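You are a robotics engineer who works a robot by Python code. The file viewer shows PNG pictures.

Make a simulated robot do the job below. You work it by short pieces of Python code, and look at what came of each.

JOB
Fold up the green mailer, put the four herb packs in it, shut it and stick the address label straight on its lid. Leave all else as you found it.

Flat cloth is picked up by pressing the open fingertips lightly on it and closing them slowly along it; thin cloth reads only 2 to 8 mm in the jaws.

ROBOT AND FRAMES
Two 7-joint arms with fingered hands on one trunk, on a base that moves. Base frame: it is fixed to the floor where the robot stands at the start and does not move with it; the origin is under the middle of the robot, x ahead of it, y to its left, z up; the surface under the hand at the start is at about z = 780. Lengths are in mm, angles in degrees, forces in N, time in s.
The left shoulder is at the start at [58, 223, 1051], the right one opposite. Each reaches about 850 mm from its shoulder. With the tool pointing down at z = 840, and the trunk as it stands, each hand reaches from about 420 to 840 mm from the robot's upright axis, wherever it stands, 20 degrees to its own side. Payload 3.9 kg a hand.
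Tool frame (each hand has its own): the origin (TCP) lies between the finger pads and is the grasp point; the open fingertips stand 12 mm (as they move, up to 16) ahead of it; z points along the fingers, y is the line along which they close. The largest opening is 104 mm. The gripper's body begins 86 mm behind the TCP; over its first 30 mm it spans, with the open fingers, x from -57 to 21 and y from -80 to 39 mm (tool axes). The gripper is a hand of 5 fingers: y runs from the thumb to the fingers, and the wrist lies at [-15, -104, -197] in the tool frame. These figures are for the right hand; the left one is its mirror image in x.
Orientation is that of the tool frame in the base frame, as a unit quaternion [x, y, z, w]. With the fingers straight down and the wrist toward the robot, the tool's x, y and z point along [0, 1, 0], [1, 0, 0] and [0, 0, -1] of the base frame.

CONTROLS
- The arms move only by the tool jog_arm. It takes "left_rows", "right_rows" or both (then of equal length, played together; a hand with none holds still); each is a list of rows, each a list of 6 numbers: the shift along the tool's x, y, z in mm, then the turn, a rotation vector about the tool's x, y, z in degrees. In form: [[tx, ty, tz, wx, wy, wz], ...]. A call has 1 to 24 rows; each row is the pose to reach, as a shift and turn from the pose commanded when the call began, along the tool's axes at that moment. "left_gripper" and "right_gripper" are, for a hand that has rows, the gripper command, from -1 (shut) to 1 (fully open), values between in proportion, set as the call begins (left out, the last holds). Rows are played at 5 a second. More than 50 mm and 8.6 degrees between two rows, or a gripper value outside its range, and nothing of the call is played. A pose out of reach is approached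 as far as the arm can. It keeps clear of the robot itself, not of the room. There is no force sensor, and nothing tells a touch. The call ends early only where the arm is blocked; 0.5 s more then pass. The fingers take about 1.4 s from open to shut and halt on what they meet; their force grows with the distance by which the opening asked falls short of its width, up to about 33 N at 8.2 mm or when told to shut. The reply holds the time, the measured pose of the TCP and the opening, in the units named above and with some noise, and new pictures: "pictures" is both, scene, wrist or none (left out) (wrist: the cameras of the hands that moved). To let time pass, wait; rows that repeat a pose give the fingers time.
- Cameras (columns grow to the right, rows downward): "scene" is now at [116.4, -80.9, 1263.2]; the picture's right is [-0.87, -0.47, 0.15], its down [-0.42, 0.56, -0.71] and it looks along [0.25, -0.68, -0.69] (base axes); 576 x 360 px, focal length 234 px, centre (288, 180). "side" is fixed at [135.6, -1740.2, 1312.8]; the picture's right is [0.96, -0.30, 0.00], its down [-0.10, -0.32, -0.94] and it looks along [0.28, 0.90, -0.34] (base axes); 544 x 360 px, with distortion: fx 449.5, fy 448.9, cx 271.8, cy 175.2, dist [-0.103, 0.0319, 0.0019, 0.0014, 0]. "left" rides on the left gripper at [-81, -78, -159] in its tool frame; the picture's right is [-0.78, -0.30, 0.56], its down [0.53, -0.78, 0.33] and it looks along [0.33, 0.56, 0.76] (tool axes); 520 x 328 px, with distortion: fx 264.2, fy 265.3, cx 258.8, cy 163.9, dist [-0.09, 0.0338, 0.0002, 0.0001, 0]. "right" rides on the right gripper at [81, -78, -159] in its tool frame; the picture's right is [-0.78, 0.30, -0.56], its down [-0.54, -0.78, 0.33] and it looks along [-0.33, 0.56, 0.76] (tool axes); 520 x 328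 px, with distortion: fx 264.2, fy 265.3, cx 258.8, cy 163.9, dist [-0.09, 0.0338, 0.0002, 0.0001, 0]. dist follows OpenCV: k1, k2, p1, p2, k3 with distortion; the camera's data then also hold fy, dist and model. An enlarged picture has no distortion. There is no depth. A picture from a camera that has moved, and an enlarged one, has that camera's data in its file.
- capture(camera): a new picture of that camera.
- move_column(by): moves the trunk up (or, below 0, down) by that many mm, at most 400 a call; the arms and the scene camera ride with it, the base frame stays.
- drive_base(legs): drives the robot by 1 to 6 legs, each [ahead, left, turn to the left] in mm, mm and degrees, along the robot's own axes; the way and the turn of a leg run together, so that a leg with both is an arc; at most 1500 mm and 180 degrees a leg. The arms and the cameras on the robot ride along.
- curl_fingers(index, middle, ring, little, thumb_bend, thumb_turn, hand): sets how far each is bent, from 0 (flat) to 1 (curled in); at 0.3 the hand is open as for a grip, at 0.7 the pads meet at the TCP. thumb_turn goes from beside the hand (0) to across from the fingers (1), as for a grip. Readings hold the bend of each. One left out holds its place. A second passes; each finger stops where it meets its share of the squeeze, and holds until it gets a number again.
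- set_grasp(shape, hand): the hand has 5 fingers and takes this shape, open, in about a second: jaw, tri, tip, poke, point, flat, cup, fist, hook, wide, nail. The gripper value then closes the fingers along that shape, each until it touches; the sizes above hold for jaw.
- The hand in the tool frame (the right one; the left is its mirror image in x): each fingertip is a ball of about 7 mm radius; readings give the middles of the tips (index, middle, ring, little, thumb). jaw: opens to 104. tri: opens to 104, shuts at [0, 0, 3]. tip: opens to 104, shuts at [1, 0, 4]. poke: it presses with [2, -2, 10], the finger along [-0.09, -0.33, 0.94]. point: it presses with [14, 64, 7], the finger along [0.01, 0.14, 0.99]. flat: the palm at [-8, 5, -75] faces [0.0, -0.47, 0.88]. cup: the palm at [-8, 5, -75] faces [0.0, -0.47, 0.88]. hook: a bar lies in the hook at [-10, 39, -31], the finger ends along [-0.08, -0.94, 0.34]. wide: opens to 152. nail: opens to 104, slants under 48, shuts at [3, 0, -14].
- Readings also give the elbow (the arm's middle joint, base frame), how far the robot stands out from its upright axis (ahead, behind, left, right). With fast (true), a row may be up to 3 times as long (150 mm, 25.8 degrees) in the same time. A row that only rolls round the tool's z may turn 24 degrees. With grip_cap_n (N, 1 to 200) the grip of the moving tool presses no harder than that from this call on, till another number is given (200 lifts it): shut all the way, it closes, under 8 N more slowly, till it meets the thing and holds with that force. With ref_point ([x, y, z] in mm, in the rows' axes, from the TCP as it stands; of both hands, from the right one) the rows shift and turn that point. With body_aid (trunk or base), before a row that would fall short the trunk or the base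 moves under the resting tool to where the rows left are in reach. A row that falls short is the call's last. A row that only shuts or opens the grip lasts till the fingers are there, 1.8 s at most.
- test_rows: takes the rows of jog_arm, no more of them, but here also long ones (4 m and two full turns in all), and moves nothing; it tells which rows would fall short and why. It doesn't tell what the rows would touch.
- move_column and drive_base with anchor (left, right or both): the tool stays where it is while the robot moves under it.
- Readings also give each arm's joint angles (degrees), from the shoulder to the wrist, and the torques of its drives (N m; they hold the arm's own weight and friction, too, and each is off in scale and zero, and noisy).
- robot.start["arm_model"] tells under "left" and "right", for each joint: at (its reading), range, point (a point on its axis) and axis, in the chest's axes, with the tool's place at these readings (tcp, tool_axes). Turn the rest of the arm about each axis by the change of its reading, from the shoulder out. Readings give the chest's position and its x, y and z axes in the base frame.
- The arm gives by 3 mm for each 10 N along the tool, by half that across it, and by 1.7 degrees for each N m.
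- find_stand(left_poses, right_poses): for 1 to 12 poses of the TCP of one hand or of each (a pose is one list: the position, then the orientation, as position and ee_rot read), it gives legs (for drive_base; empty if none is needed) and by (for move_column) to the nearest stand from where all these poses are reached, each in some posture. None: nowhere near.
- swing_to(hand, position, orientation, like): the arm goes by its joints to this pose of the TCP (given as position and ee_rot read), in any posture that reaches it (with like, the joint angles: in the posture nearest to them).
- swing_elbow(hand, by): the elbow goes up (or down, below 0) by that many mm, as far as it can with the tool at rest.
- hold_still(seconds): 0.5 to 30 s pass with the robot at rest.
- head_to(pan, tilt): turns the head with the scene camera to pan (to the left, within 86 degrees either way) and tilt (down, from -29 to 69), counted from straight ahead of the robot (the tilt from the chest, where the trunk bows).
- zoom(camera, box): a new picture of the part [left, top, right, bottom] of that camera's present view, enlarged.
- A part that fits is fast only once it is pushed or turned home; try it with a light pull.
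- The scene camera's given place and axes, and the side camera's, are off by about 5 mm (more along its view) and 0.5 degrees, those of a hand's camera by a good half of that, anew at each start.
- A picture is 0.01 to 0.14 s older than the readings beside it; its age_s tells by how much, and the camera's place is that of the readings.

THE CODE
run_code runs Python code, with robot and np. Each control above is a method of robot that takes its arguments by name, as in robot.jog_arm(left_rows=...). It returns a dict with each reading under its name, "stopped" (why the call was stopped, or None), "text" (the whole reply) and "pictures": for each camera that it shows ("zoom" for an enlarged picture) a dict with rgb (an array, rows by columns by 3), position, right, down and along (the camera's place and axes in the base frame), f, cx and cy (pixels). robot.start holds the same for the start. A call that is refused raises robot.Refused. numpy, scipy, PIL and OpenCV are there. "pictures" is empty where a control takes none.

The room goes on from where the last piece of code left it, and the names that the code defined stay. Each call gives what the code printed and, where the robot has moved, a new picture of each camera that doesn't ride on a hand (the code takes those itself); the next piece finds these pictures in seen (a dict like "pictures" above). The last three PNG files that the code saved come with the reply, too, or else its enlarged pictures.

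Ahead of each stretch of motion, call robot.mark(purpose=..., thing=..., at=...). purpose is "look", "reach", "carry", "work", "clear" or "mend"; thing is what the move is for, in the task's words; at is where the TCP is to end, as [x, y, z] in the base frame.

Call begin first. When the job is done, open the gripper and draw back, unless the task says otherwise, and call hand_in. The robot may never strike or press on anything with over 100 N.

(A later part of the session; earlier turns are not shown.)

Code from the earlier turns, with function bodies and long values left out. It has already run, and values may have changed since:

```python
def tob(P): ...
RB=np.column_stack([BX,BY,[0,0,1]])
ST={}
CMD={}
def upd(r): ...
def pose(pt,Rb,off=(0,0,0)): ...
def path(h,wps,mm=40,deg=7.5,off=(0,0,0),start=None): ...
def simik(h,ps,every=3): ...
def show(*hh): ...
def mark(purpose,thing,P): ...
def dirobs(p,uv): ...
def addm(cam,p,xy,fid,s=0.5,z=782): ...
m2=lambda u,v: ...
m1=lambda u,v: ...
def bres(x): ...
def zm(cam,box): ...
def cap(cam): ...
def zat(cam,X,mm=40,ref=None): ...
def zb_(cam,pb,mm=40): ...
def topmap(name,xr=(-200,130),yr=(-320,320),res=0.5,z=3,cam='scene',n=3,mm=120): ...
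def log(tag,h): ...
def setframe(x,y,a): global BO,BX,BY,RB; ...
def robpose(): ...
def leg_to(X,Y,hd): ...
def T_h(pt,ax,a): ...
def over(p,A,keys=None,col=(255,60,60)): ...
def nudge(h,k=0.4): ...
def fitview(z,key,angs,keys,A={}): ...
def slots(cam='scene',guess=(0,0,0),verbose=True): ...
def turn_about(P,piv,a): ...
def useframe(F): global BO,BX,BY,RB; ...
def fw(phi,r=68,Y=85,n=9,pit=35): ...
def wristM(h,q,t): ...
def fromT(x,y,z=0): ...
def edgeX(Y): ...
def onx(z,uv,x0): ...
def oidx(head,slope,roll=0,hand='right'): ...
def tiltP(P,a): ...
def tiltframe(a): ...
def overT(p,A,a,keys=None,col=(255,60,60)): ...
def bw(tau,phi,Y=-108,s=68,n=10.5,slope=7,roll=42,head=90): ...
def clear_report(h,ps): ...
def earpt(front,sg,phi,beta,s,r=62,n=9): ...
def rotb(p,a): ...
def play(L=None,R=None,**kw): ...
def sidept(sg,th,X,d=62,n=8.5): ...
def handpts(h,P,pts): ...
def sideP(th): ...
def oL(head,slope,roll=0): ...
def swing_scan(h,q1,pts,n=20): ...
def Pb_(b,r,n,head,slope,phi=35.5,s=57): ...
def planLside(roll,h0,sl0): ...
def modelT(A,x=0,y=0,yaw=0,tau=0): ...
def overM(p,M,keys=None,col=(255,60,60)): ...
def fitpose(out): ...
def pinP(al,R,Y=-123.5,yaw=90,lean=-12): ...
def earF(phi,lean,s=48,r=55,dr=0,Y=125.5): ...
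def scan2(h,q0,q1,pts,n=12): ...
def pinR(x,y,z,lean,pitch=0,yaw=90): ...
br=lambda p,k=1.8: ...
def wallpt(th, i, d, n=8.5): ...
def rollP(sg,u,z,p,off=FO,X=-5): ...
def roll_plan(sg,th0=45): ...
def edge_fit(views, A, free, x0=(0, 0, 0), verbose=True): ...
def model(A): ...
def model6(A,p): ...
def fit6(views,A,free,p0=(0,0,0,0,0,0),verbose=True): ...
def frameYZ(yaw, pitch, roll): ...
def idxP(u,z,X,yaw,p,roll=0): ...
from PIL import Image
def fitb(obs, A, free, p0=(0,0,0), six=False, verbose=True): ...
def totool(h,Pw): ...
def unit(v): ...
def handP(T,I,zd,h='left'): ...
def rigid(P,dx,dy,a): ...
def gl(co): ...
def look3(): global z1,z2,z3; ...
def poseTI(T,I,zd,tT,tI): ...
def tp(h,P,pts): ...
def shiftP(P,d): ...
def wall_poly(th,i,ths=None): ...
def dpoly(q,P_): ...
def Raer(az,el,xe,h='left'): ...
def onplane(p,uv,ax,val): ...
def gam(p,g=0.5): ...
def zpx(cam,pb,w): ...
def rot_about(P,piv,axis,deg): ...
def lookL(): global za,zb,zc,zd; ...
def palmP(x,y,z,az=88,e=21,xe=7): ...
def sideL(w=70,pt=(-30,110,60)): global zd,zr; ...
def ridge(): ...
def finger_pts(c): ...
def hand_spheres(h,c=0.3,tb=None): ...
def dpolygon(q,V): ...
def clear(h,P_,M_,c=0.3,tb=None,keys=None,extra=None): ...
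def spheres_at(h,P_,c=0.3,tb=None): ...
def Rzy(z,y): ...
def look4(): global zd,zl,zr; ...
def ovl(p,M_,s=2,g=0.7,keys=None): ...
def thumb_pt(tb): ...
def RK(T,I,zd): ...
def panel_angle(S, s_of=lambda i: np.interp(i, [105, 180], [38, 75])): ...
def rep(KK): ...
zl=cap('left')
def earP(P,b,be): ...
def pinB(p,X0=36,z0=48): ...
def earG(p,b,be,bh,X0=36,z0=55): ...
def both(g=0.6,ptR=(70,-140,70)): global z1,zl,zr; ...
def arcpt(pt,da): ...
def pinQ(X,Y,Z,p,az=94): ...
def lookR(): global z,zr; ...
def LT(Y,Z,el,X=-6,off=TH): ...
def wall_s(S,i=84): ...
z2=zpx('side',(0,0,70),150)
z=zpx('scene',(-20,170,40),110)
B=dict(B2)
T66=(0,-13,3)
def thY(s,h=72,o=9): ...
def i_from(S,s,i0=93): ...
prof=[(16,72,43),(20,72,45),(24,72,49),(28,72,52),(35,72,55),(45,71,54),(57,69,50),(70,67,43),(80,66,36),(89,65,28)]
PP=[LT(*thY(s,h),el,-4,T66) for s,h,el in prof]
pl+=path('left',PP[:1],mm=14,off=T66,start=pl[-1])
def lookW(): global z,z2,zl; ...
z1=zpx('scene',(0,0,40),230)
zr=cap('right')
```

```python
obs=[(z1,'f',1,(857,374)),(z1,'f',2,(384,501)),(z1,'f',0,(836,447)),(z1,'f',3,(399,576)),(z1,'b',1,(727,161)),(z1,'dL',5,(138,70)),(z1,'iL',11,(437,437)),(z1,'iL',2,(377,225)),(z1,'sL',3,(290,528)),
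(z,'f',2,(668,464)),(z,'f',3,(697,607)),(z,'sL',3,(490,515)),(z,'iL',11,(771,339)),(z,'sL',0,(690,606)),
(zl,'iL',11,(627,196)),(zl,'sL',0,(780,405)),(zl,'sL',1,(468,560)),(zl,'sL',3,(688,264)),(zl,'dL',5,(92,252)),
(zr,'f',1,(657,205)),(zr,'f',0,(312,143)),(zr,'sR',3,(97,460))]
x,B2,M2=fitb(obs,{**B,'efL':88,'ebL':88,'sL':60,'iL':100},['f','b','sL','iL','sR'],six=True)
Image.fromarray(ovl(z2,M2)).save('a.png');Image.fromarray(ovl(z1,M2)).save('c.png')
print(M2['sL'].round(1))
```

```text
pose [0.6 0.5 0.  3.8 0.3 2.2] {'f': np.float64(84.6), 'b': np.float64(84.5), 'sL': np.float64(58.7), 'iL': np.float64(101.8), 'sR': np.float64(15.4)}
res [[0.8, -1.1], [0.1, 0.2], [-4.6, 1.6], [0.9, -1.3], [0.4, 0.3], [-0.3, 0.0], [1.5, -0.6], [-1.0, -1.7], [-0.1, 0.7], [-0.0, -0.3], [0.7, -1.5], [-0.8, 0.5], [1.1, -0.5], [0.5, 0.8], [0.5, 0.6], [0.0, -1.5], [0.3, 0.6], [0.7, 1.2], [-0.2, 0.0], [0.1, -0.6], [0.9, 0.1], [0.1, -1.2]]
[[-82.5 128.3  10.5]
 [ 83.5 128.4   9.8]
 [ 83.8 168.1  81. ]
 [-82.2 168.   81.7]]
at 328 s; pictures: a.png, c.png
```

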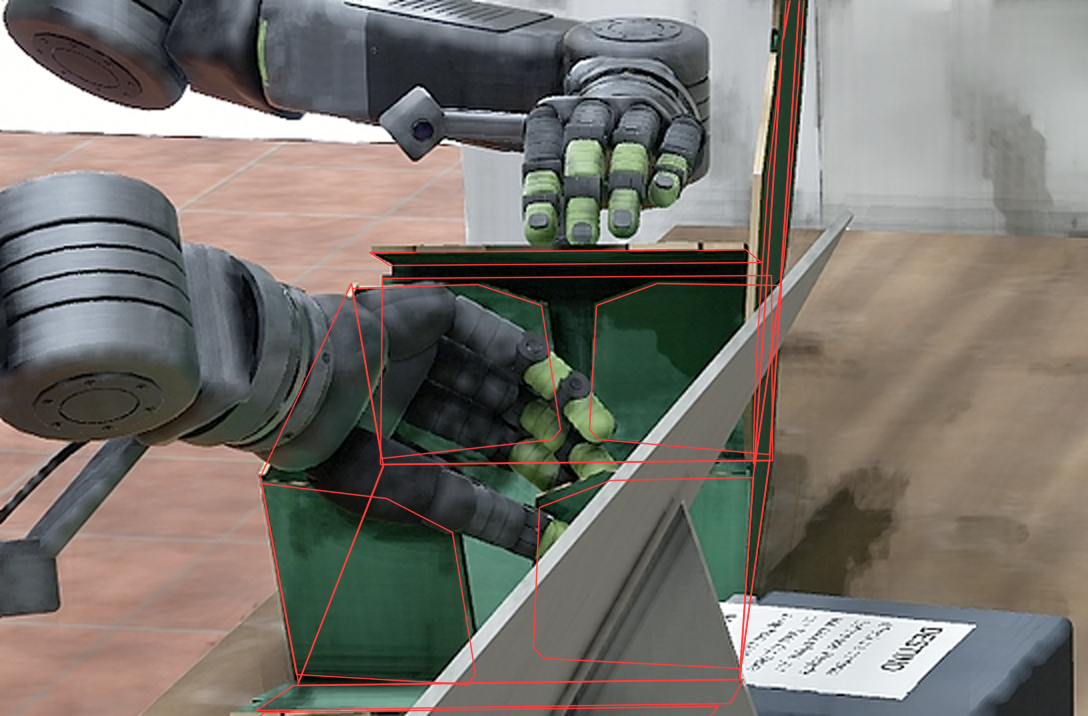

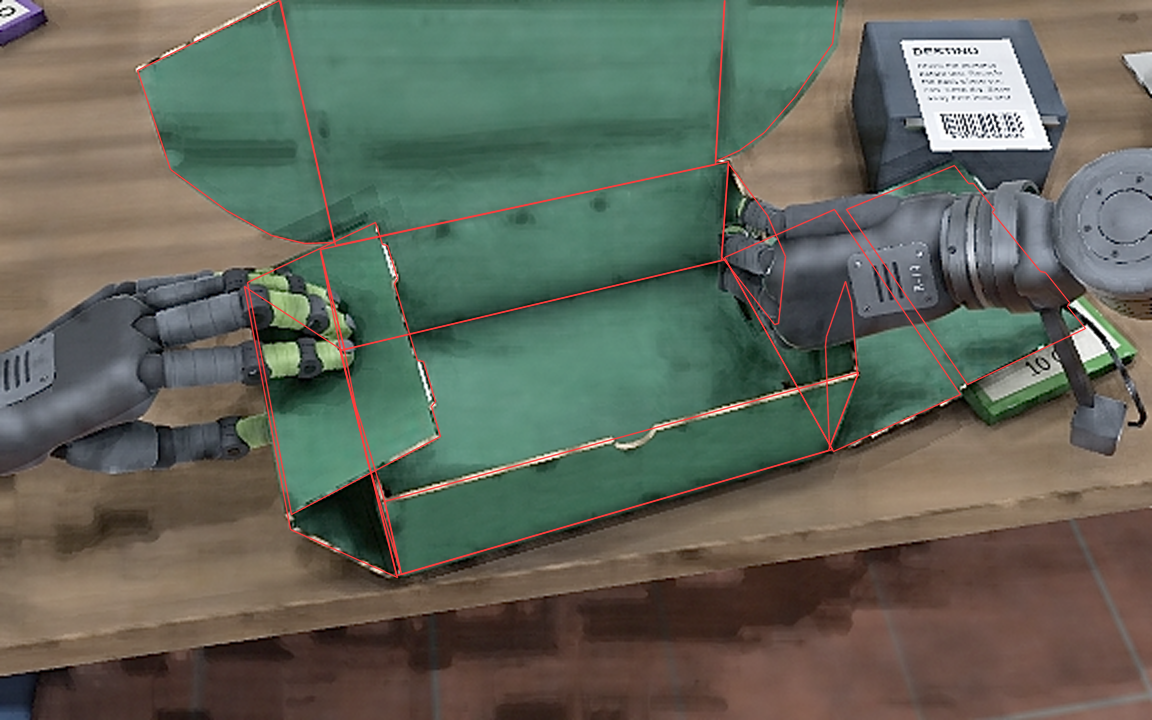

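```python
B=dict(B2)
T81=(-4.7,-1,-2)
Q=[LT(160,63,44,-7,T81),LT(151,62,36,-6,T81),LT(144,60,27,-5,T81),LT(139.5,57,18,-4,T81),LT(138.5,53,10,-4,T81),LT(138,50,4,-4,T81)]
for P in Q:
    S=spheres_at('left',P,0.28,0.7); t=tp('left',P,[T81])[0]; s=90-np.degrees(np.arctan2(t[1]-137,t[2])); print(t,round(s),S[11,1:3].round(),i_from(S,s))
Rn=rot_about(CMD['right'],(-28,-150,76),(0,1,0),4)
mark('work','left side wall of the mailer',Q[-1])
r=play(L=Q,R=path('right',[Rn],deg=1.5))
show(); lookW()
```

```text
[-7.0, 160.0, 63.0] 70 [113. 104.] (np.float64(96.0), array([ 74., 104.]))
[-6.0, 151.0, 62.0] 77 [98. 96.] (np.float64(102.0), array([60., 88.]))
[-5.0, 144.0, 60.0] 83 [87. 86.] (np.float64(111.0), array([53., 67.]))
[-4.0, 139.0, 57.0] 88 [79. 73.] (np.float64(120.0), array([53., 48.]))
[-4.0, 138.0, 53.0] 89 [76. 61.] (np.float64(130.0), array([60., 35.]))
[-4.0, 138.0, 50.0] 89 [75. 51.] (np.float64(136.0), array([65., 28.]))
left tcp [  1.2 137.   48.9] meas-cmd [0.5 0.1 0.8] rot [-0.  -0.2  0.3] gap 46.1 q [ 61.  43. -64.  92.  90. -59. -38.] elbow [-159.  504.  229.]
   tips [[-4.9, 76.7, 50.9], [12.5, 73.4, 51.0], [29.4, 74.7, 54.0], [44.2, 80.5, 73.5], [-4.5, 136.3, 51.5]] bend [0.28, 0.28, 0.28, 0.29, 0.79, 1.0]
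right tcp [  18.  -118.3   50.2] meas-cmd [ 1.  -0.7  9.5] rot [-0.4 -0.4  0.3] gap 0.0 q [  56.   45.  -66.   86.  111.  -36. -121.] elbow [-400. -340.  217.]
   tips [[16.8, -115.6, 43.3], [28.5, -114.4, 58.0], [33.6, -113.9, 73.1], [33.2, -113.5, 92.5], [21.9, -126.6, 49.5]] bend [0.7, 0.71, 0.72, 0.72, 0.67, 1.0]
at 330 s; pictures: scene, side, b.png, a.png, c.png
```

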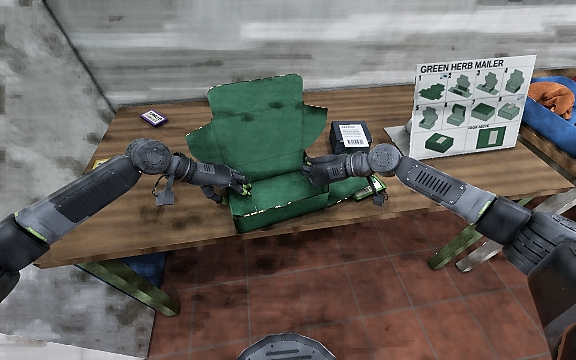

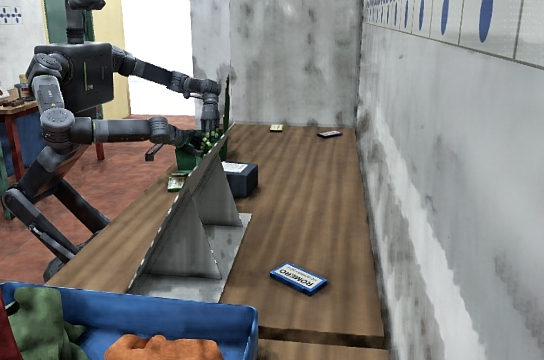

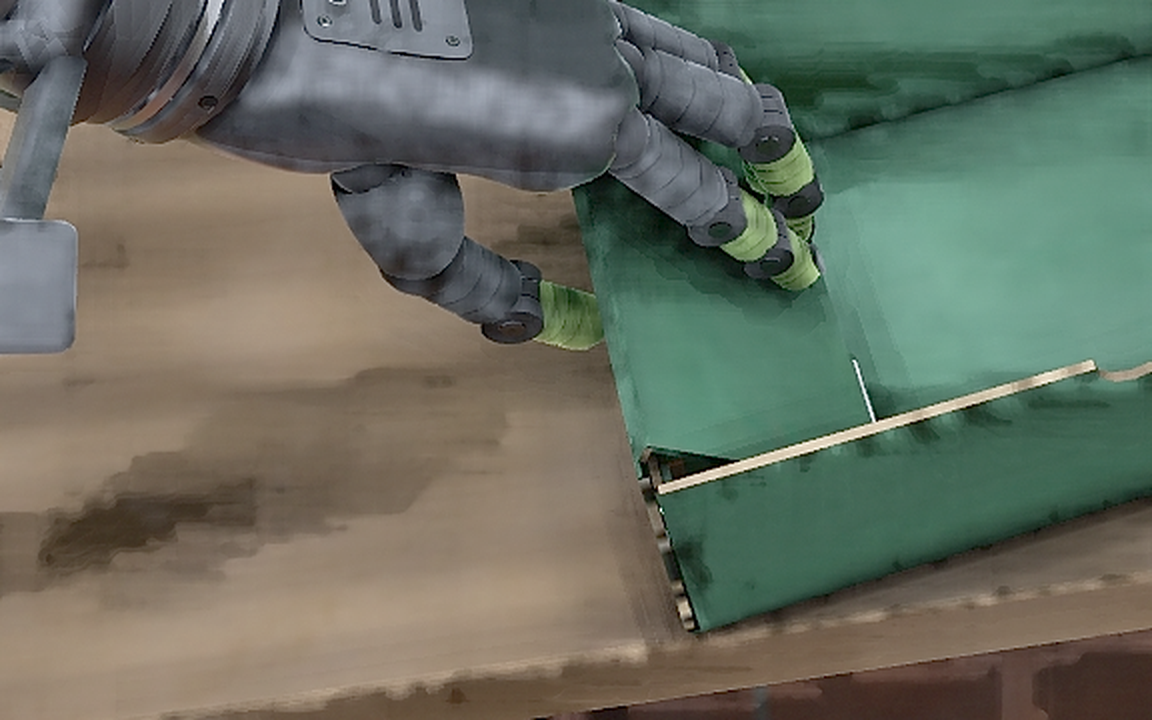

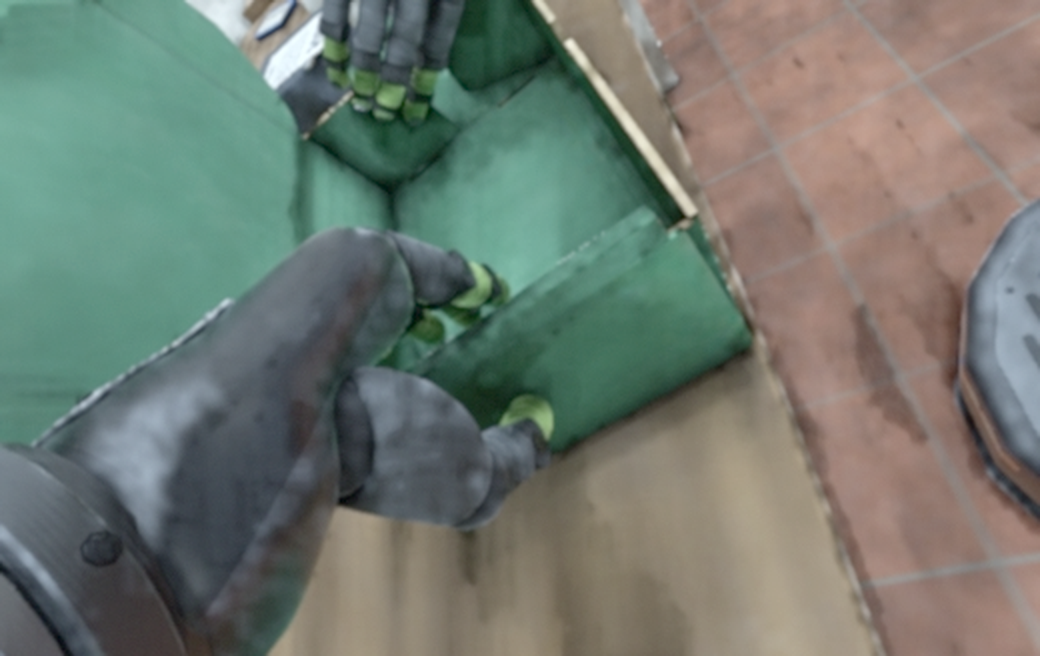

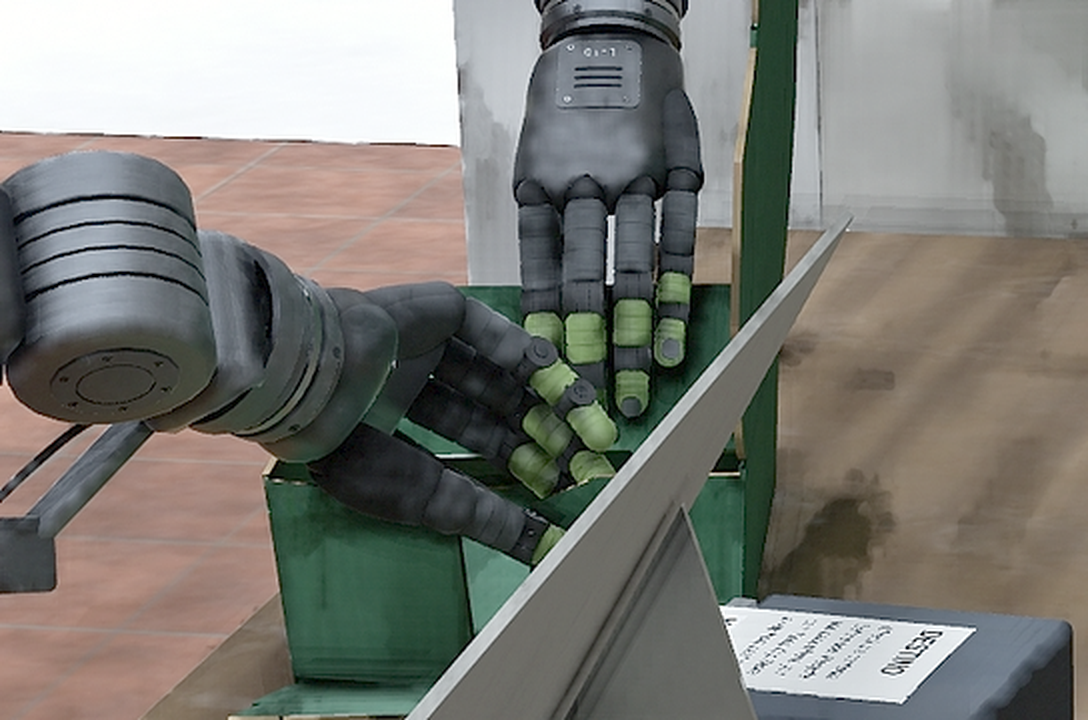

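```python
mark('work','left inner wall of the mailer',CMD['left'])
r=upd(robot.curl_fingers(index=0.47,middle=0.47,ring=0.47,little=0.4,hand='left')); print(r['text'][:200])
show(); lookW()
z=zpx('scene',(-60,120,60),50); Image.fromarray(gam(z,0.6)).resize((1152,720),Image.LANCZOS).save('b.png')
```

```text
time_s: 331.0
left_position: [407.7, 46.9, 828.9]
left_ee_rot: [0.991, -0.126, -0.004, 0.037]
left_finger_gap: 31.2
left_shape: fingers
left_bend: [0.4, 0.38, 0.51, 0.41, 0.76, 1.0]
left_fingertips: [
left tcp [  0.6 137.5  48.1] meas-cmd [-0.1  0.7  0. ] rot [-0.3 -0.1 -0.1] gap 31.2 q [ 61.  43. -64.  92.  91. -59. -38.] elbow [-157.  503.  230.]
   tips [[-6.1, 91.5, 47.0], [11.0, 88.6, 47.2], [28.1, 106.8, 49.8], [41.8, 89.7, 66.0], [-2.7, 138.1, 50.6]] bend [0.4, 0.38, 0.51, 0.41, 0.76, 1.0]
right tcp [  18.  -118.4   50.2] meas-cmd [ 1.  -0.8  9.5] rot [-0.5 -0.4  0.4] gap 0.0 q [  56.   45.  -66.   86.  111.  -36. -121.] elbow [-400. -340.  217.]
   tips [[16.9, -115.7, 43.3], [28.5, -114.4, 58.0], [33.6, -113.9, 73.1], [33.2, -113.5, 92.5], [22.0, -126.7, 49.5]] bend [0.7, 0.71, 0.72, 0.72, 0.67, 1.0]
at 331 s; pictures: scene, side, a.png, c.png, b.png
```

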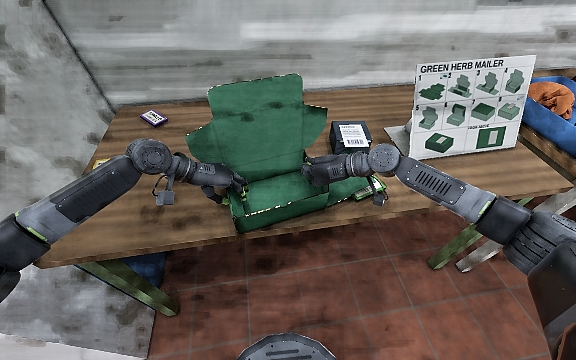

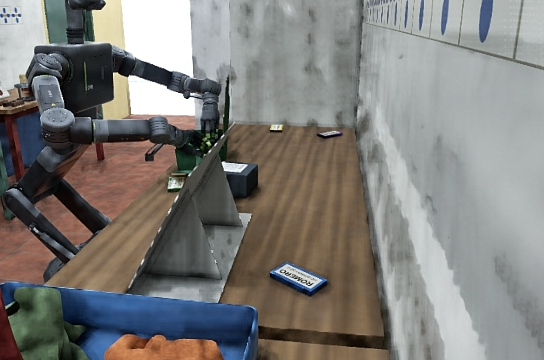

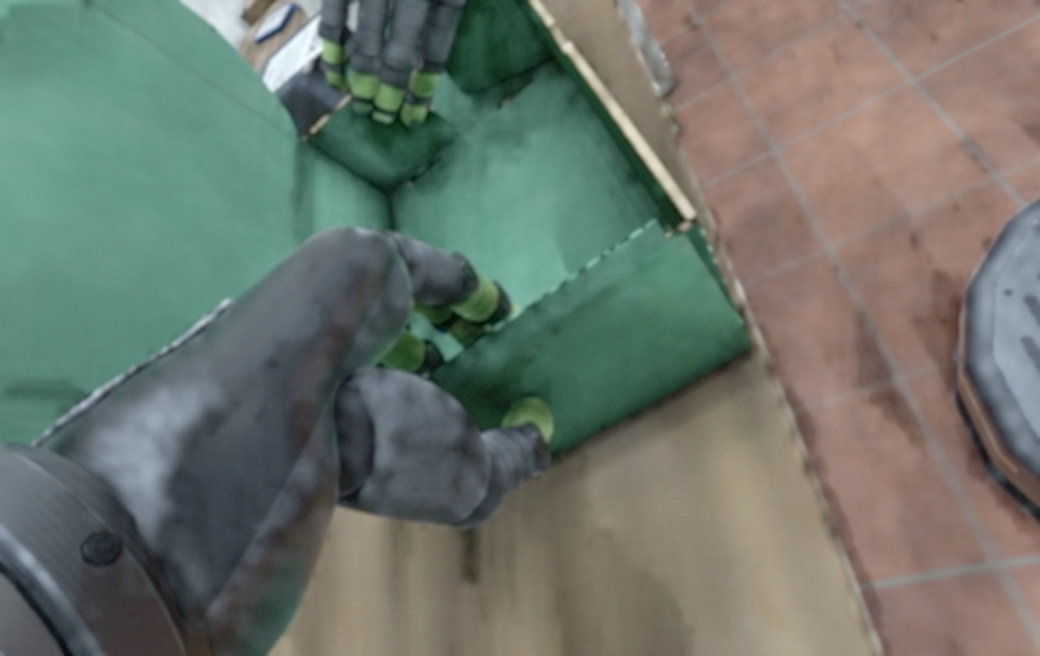

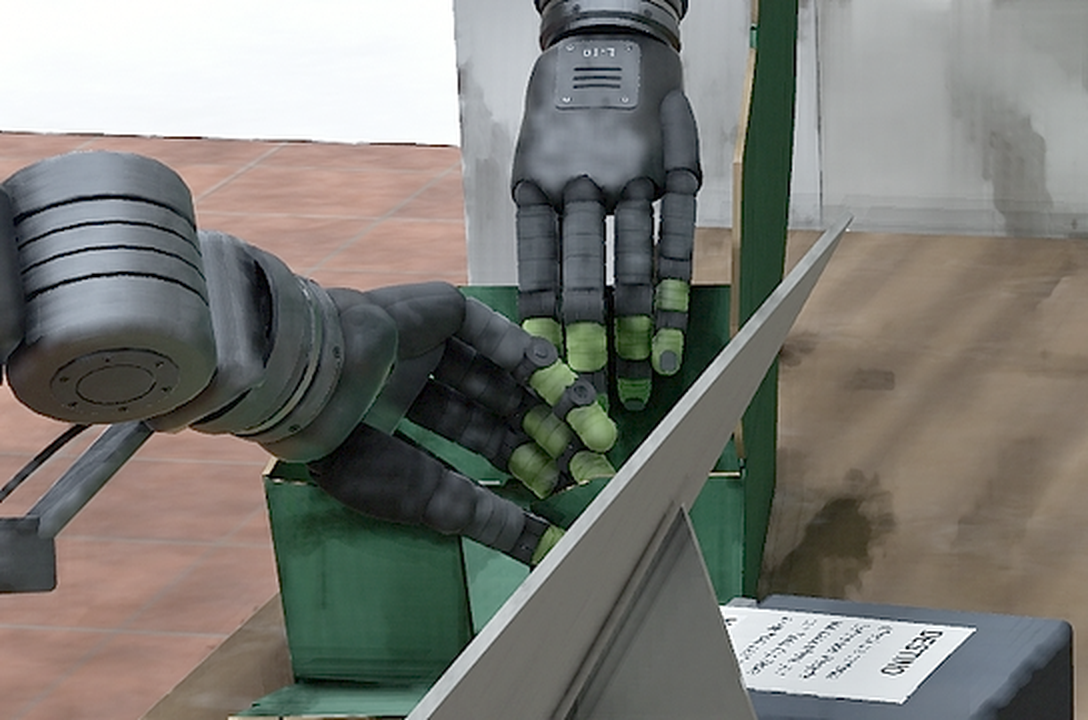

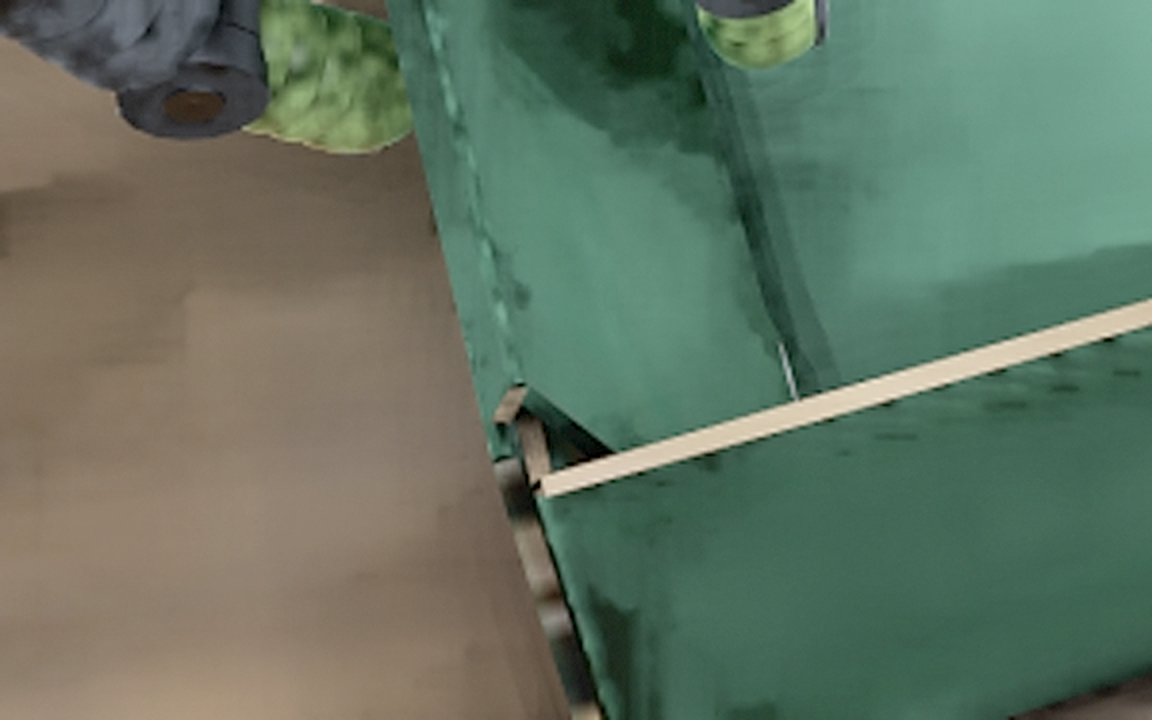

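```python
r=upd(robot.curl_fingers(index=0.62,middle=0.62,ring=0.62,little=0.55,hand='left'))
show('left')
r=play(L=[shiftP(CMD['left'],(0,0,-5)),shiftP(CMD['left'],(0,0,-10)),shiftP(CMD['left'],(0,0,-14))]); print(r['text'][-600:])
show(); lookW()
z=zpx('scene',(-30,120,50),60); Image.fromarray(gam(z,0.6)).resize((1152,720),Image.LANCZOS).save('b.png')
```

```text
left tcp [  0.2 132.7  48.7] meas-cmd [-0.5 -4.2  0.6] rot [-0.4  0.  -0.2] gap 11.3 q [ 61.  43. -64.  92.  91. -59. -38.] elbow [-159.  503.  230.]
   tips [[-6.5, 110.8, 45.6], [10.6, 109.0, 44.3], [28.1, 109.8, 49.8], [42.4, 101.4, 62.7], [-4.0, 136.0, 48.7]] bend [0.57, 0.57, 0.57, 0.53, 0.78, 1.0]
8, 2.5, 4.1], [-28.0, 2.3, -0.8], [-43.3, 2.8, -12.7], [-1.1, -8.8, 2.7]]
right_joint angles: [56.5, 44.6, -65.9, 86.1, 111.3, -35.7, -121.2]
right_joint torques: [5.65, 3.81, -0.45, 1.17, -0.22, -1.39, 0.68]
right_elbow: [-99.1, -316.6, 997.5]
left joints allow a turn about the tool's z of: [140.0, -190.0]
trunk travel left (down, up): [-258.0, 134.0]
robot x, y, heading: [-84.7, 181.6, -29.3]
stands out: [602.0, 391.0, 510.0, 518.0]
chest position: [-92.9, 186.3, 1143.7]
chest axes: [[0.8698, -0.4891, -0.0646], [0.4902, 0.8716, 0.0005], [0.0561, -0.0321, 0.9979]]
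head pan, tilt: [-4.9, 44.9]
left tcp [  0.2 132.1  42.7] meas-cmd [-0.5 -4.8  8.6] rot [-0.9 -0.3 -0.3] gap 9.0 q [ 60.  43. -64.  92.  90. -58. -40.] elbow [-159.  499.  223.]
   tips [[-6.1, 111.8, 39.5], [10.3, 111.2, 39.8], [29.0, 112.2, 43.5], [42.7, 103.8, 56.7], [-3.9, 135.4, 42.7]] bend [0.6, 0.6, 0.6, 0.55, 0.79, 1.0]
right tcp [  17.6 -118.9   49.9] meas-cmd [ 0.6 -1.3  9.2] rot [-0.4 -0.5  0.2] gap 0.0 q [  56.   45.  -66.   86.  111.  -36. -121.] elbow [-400. -340.  217.]
   tips [[16.5, -116.2, 43.0], [28.1, -115.0, 57.8], [33.2, -114.5, 72.9], [32.7, -114.1, 92.3], [21.6, -127.2, 49.2]] bend [0.7, 0.71, 0.72, 0.72, 0.67, 1.0]
at 333 s; pictures: scene, side, a.png, c.png, b.png
```

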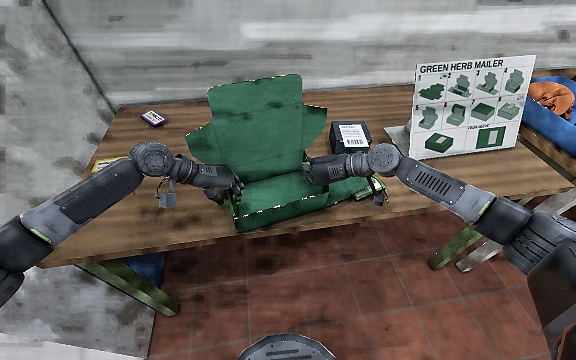

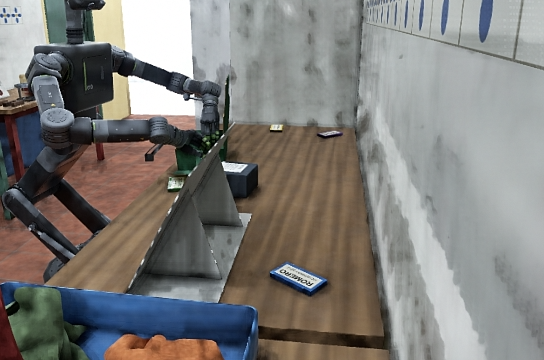

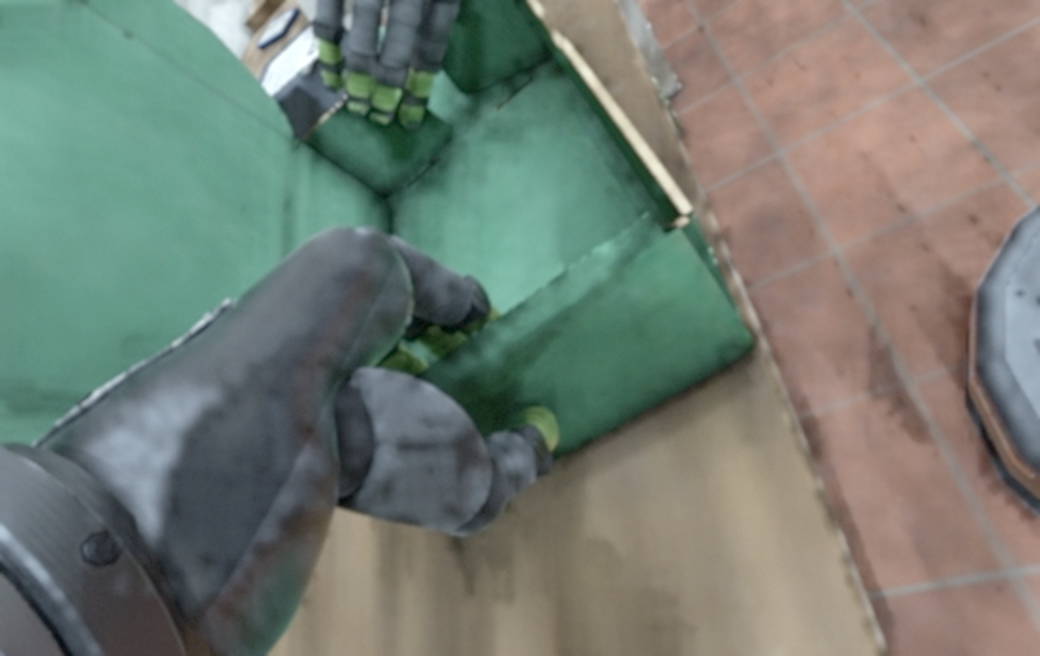

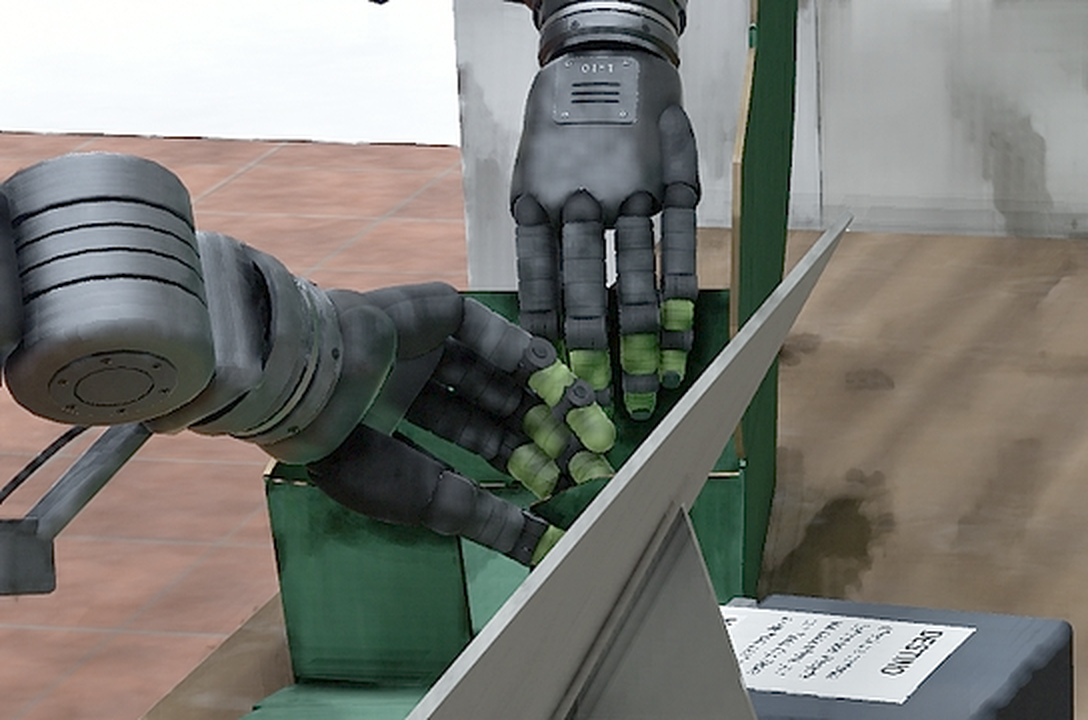

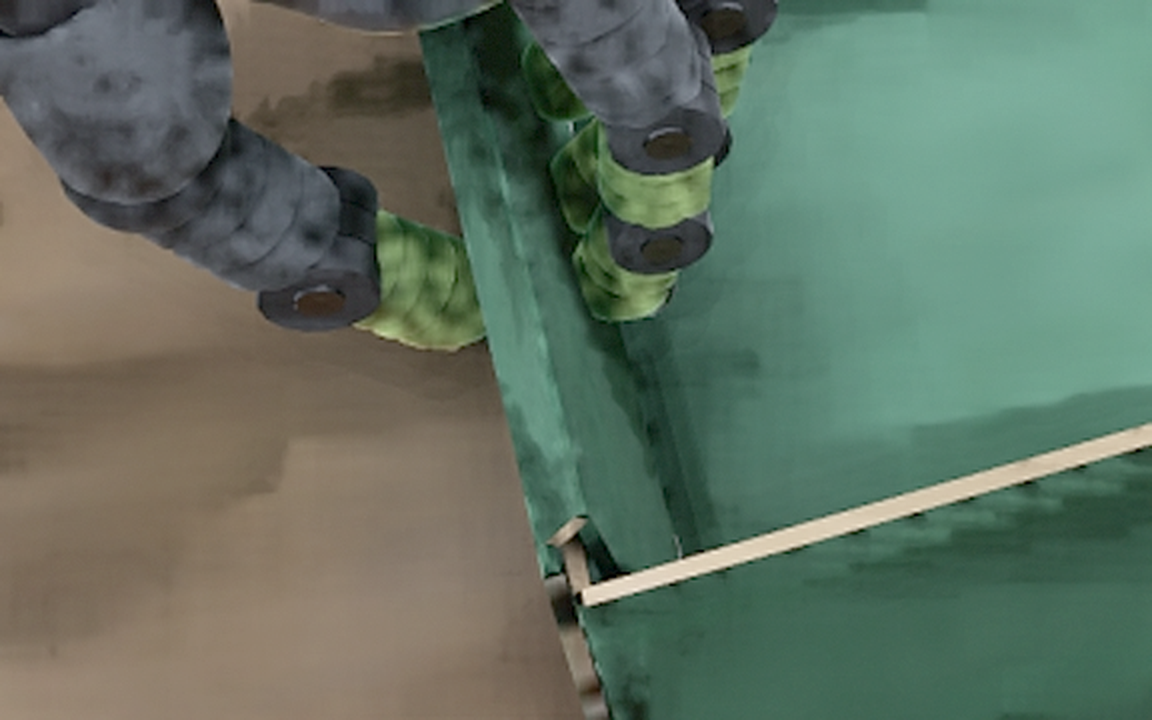

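```python
print(r['text'][:900]); print([k for k in r])
z=zpx('scene',(-65,122,75),22); Image.fromarray(gam(z,0.6)).resize((1152,720),Image.LANCZOS).save('a.png')
z=zpx('scene',(-30,120,5),40); Image.fromarray(gam(z,0.45)).resize((1152,720),Image.LANCZOS).save('b.png')
```

```text
time_s: 333.1
left_position: [406.0, 41.7, 823.5]
left_ee_rot: [0.991, -0.128, -0.003, 0.043]
left_finger_gap: 9.0
left_shape: fingers
left_bend: [0.6, 0.6, 0.6, 0.55, 0.79, 1.0]
left_fingertips: [[-6.2, 20.0, 4.9], [10.2, 20.5, 4.7], [28.9, 19.7, 1.0], [42.7, 29.1, -11.3], [-4.2, -3.3, -0.3]]
left_joint angles: [59.7, 42.6, -63.5, 91.7, 90.5, -57.7, -39.5]
left_joint torques: [8.65, 4.89, 1.88, -0.36, -0.99, -0.8, -0.12]
left_elbow: [342.7, 436.3, 1003.4]
right_position: [360.5, -205.7, 830.7]
right_ee_rot: [0.053, 0.891, -0.026, 0.449]
right_finger_gap: 0.0
right_shape: jaw
right_bend: [0.7, 0.71, 0.72, 0.72, 0.67, 1.0]
right_fingertips: [[6.0, 2.8, 3.5], [-12.8, 2.5, 4.1], [-28.0, 2.3, -0.8], [-43.3, 2.8, -12.7], [-1.1, -8.8, 2.7]]
right_joint angles: [56.5, 44.6, -65.9, 86.1, 111.3, -35.7, -121.2]
right_joint torques: [5.65, 3.81, -0.45, 1.17, -0.22, -1.39, 0.68]
right_elbow: [-99.1,
['stopped', 'text', 'time_s', 'left_position', 'left_ee_rot', 'left_finger_gap', 'left_shape', 'left_bend', 'left_fingertips', 'left_joint angles', 'left_joint torques', 'left_elbow', 'right_position', 'right_ee_rot', 'right_finger_gap', 'right_shape', 'right_bend', 'right_fingertips', 'right_joint angles', 'right_joint torques', 'right_elbow', "left joints allow a turn about the tool's z of", 'trunk travel left (down, up)', 'robot x, y, heading', 'stands out', 'chest position', 'chest axes', 'head pan, tilt', 'pictures']
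at 333 s; pictures: a.png, b.png
```

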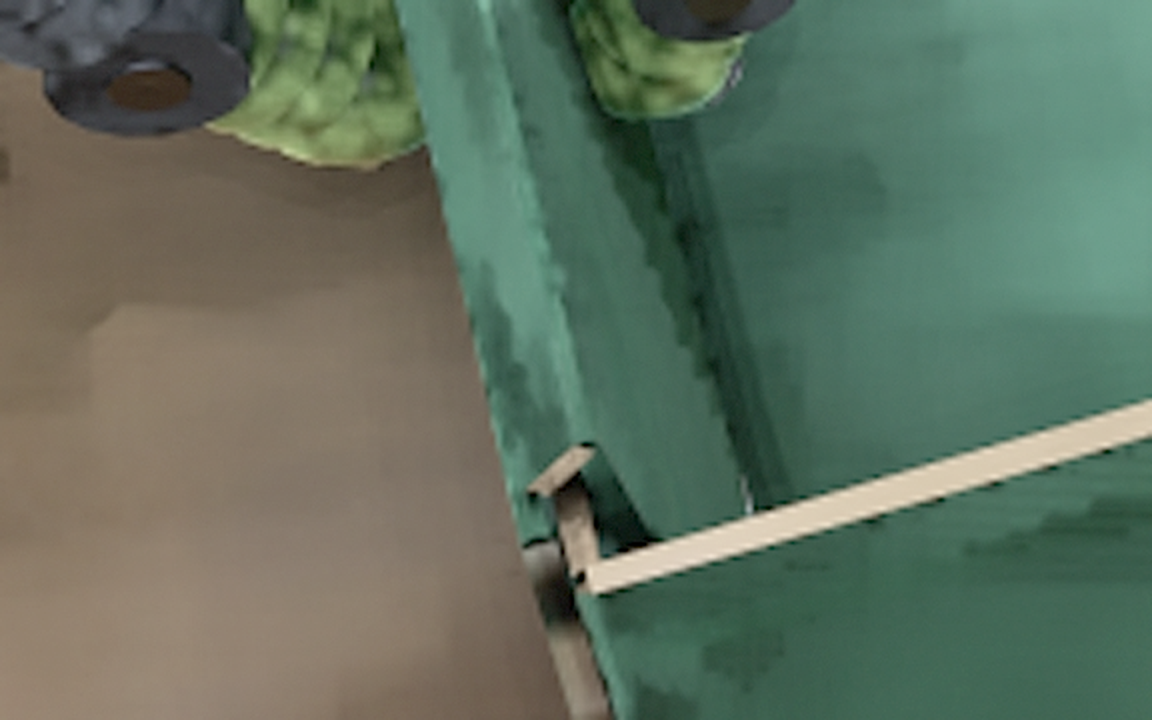

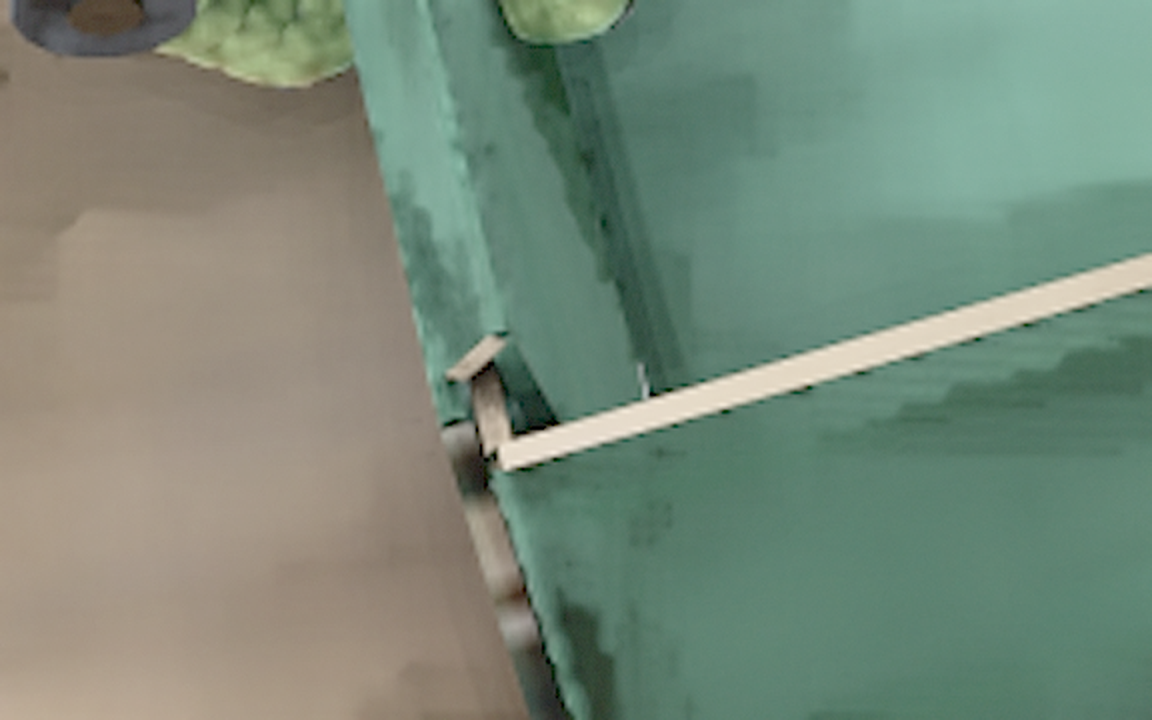

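```python
def LP(X,Y,Z,p,el=3): return pose((X,Y,Z),Raer(-90,el,p))
print(tob(CMD['left'][0]), (RB.T@LP(0,0,0,22)[1]).T.round(2))
P1=LP(4,134,15,22)
simik('left',path('left',[P1],mm=5,deg=5),2)
mark('work','left inner wall of the mailer',P1)
r=play(L=path('left',[P1],mm=5,deg=5)); 
def ev(r): 
    t=[l for l in r['text'].split('\n') if not l.split(':')[0].startswith(('left','right','time_s','trunk','robot x','stands','chest','head pan'))]; print('EVENTS',t)
ev(r); show()
def lookS(pt=(-40,122,60)):
    global z,zl,z2
    z=zpx('scene',pt,45); Image.fromarray(gam(z,0.55)).resize((1152,720),Image.LANCZOS).save('b.png')
    zl=cap('left'); Image.fromarray(gam(zl,0.6)).resize((1040,656),Image.LANCZOS).save('a.png')
    z2=zpx('side',(0,110,70),70); Image.fromarray(gam(z2,0.6)).resize((1088,720),Image.LANCZOS).save('c.png')
lookS()
```

```text
[  0.7        136.862923    34.07462837] [[ 0.93  0.02  0.37]
 [ 0.   -1.    0.05]
 [ 0.38 -0.05 -0.93]]
0 [ 58.  43. -65.  94.  85. -55. -38.] 0.0 elbow [-166.  506.  223.] wrist [  1. 254. 221.]
2 [ 56.  45. -66. 100.  73. -49. -33.] 0.0 elbow [-174.  516.  218.] wrist [-28. 251. 212.]
4 [ 53.  46. -66. 105.  58. -45. -27.] 0.0 elbow [-185.  522.  208.] wrist [-56. 248. 198.]
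EVENTS []
left tcp [  3.2 131.8  21.1] meas-cmd [-0.8 -2.2  6.1] rot [-0.6 -0.3 -0.5] gap 8.3 q [ 55.  47. -68. 106.  59. -44. -27.] elbow [-183.  528.  218.]
   tips [[-2.5, 114.2, 15.9], [14.2, 113.6, 21.7], [30.2, 114.8, 32.5], [37.9, 104.0, 50.1], [-1.4, 135.7, 18.6]] bend [0.61, 0.61, 0.61, 0.55, 0.79, 1.0]
right tcp [  17.7 -118.7   49.9] meas-cmd [ 0.7 -1.1  9.2] rot [-0.5 -0.5  0.3] gap 0.0 q [  56.   45.  -66.   86.  111.  -36. -121.] elbow [-402. -338.  218.]
   tips [[16.5, -116.0, 43.0], [28.2, -114.7, 57.7], [33.2, -114.2, 72.9], [32.7, -113.7, 92.2], [21.6, -127.0, 49.2]] bend [0.7, 0.71, 0.72, 0.72, 0.67, 1.0]
at 335 s; pictures: scene, side, b.png, a.png, c.png
```

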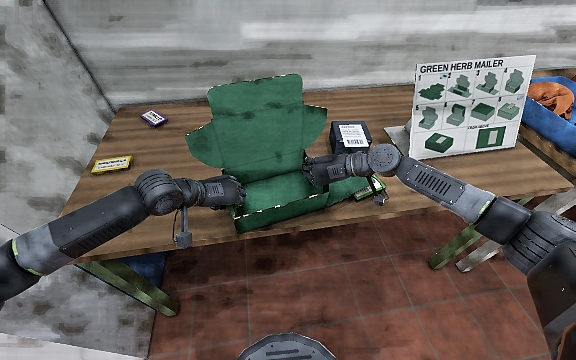

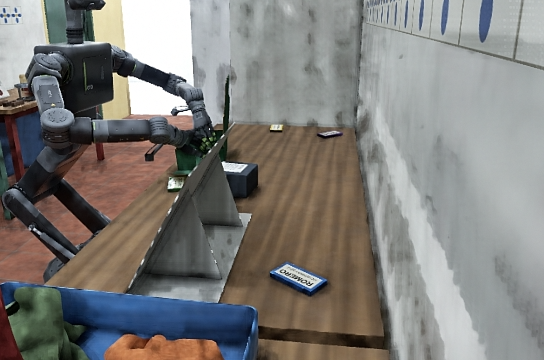

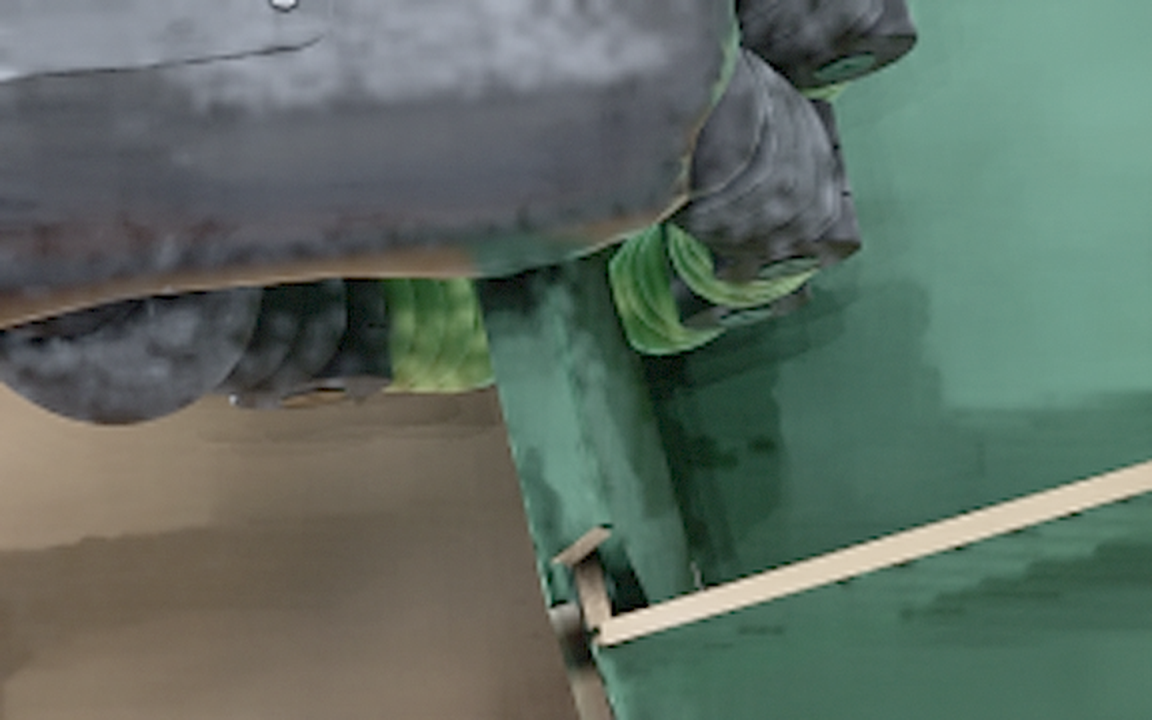

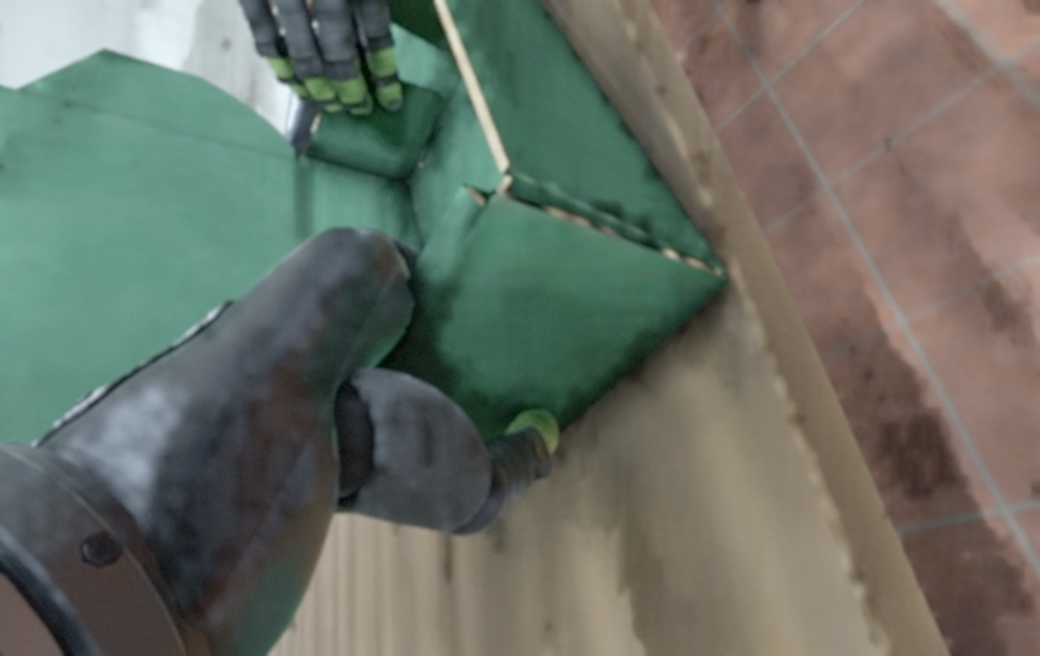

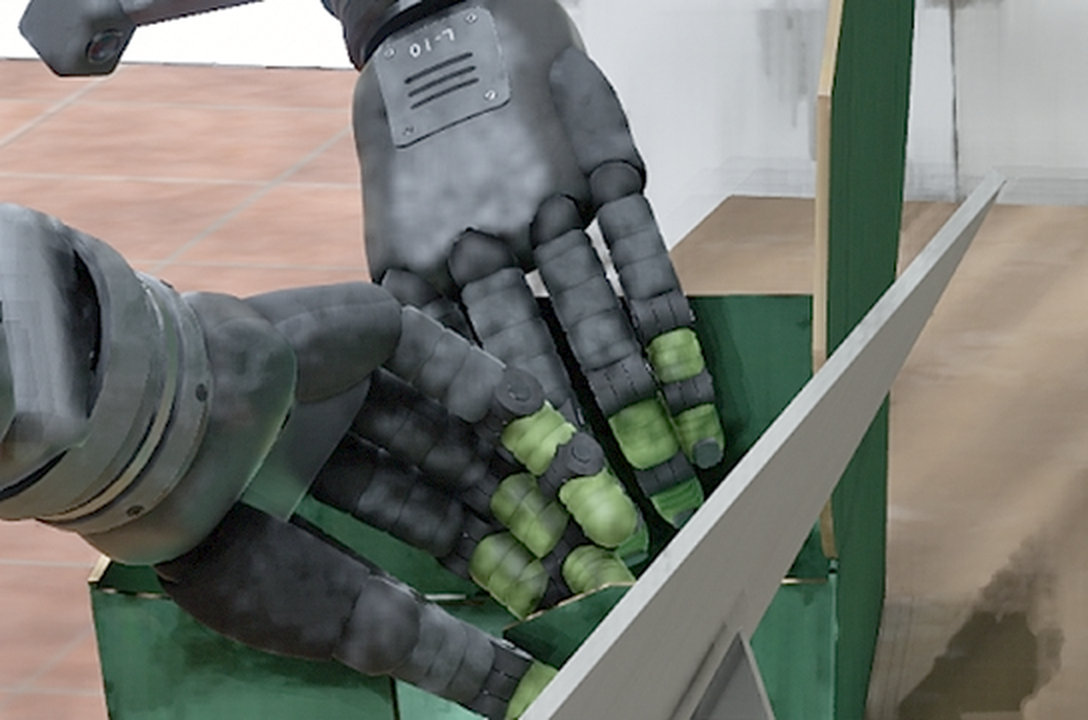

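```python
P2=LP(6,134,14,33)
r=play(L=path('left',[P2],mm=5,deg=3)); ev(r); show(); lookS()
```

```text
EVENTS []
left tcp [  3.5 133.1  22.3] meas-cmd [-2.5 -0.9  8.3] rot [0.1 1.7 0.4] gap 7.9 q [ 50.  47. -67. 110.  42. -43. -20.] elbow [-192.  527.  205.]
   tips [[0.8, 115.1, 16.5], [14.9, 116.4, 23.3], [28.8, 116.6, 37.6], [34.0, 105.7, 56.1], [-0.9, 137.8, 19.8]] bend [0.62, 0.62, 0.62, 0.55, 0.62, 1.0]
right tcp [  17.6 -118.9   49.9] meas-cmd [ 0.6 -1.3  9.2] rot [-0.5 -0.5  0.3] gap 0.0 q [  56.   45.  -66.   86.  111.  -36. -121.] elbow [-402. -338.  218.]
   tips [[16.5, -116.2, 43.0], [28.1, -114.9, 57.7], [33.2, -114.4, 72.9], [32.7, -114.0, 92.2], [21.6, -127.2, 49.2]] bend [0.7, 0.71, 0.72, 0.72, 0.67, 1.0]
at 336 s; pictures: scene, side, b.png, a.png, c.png
```

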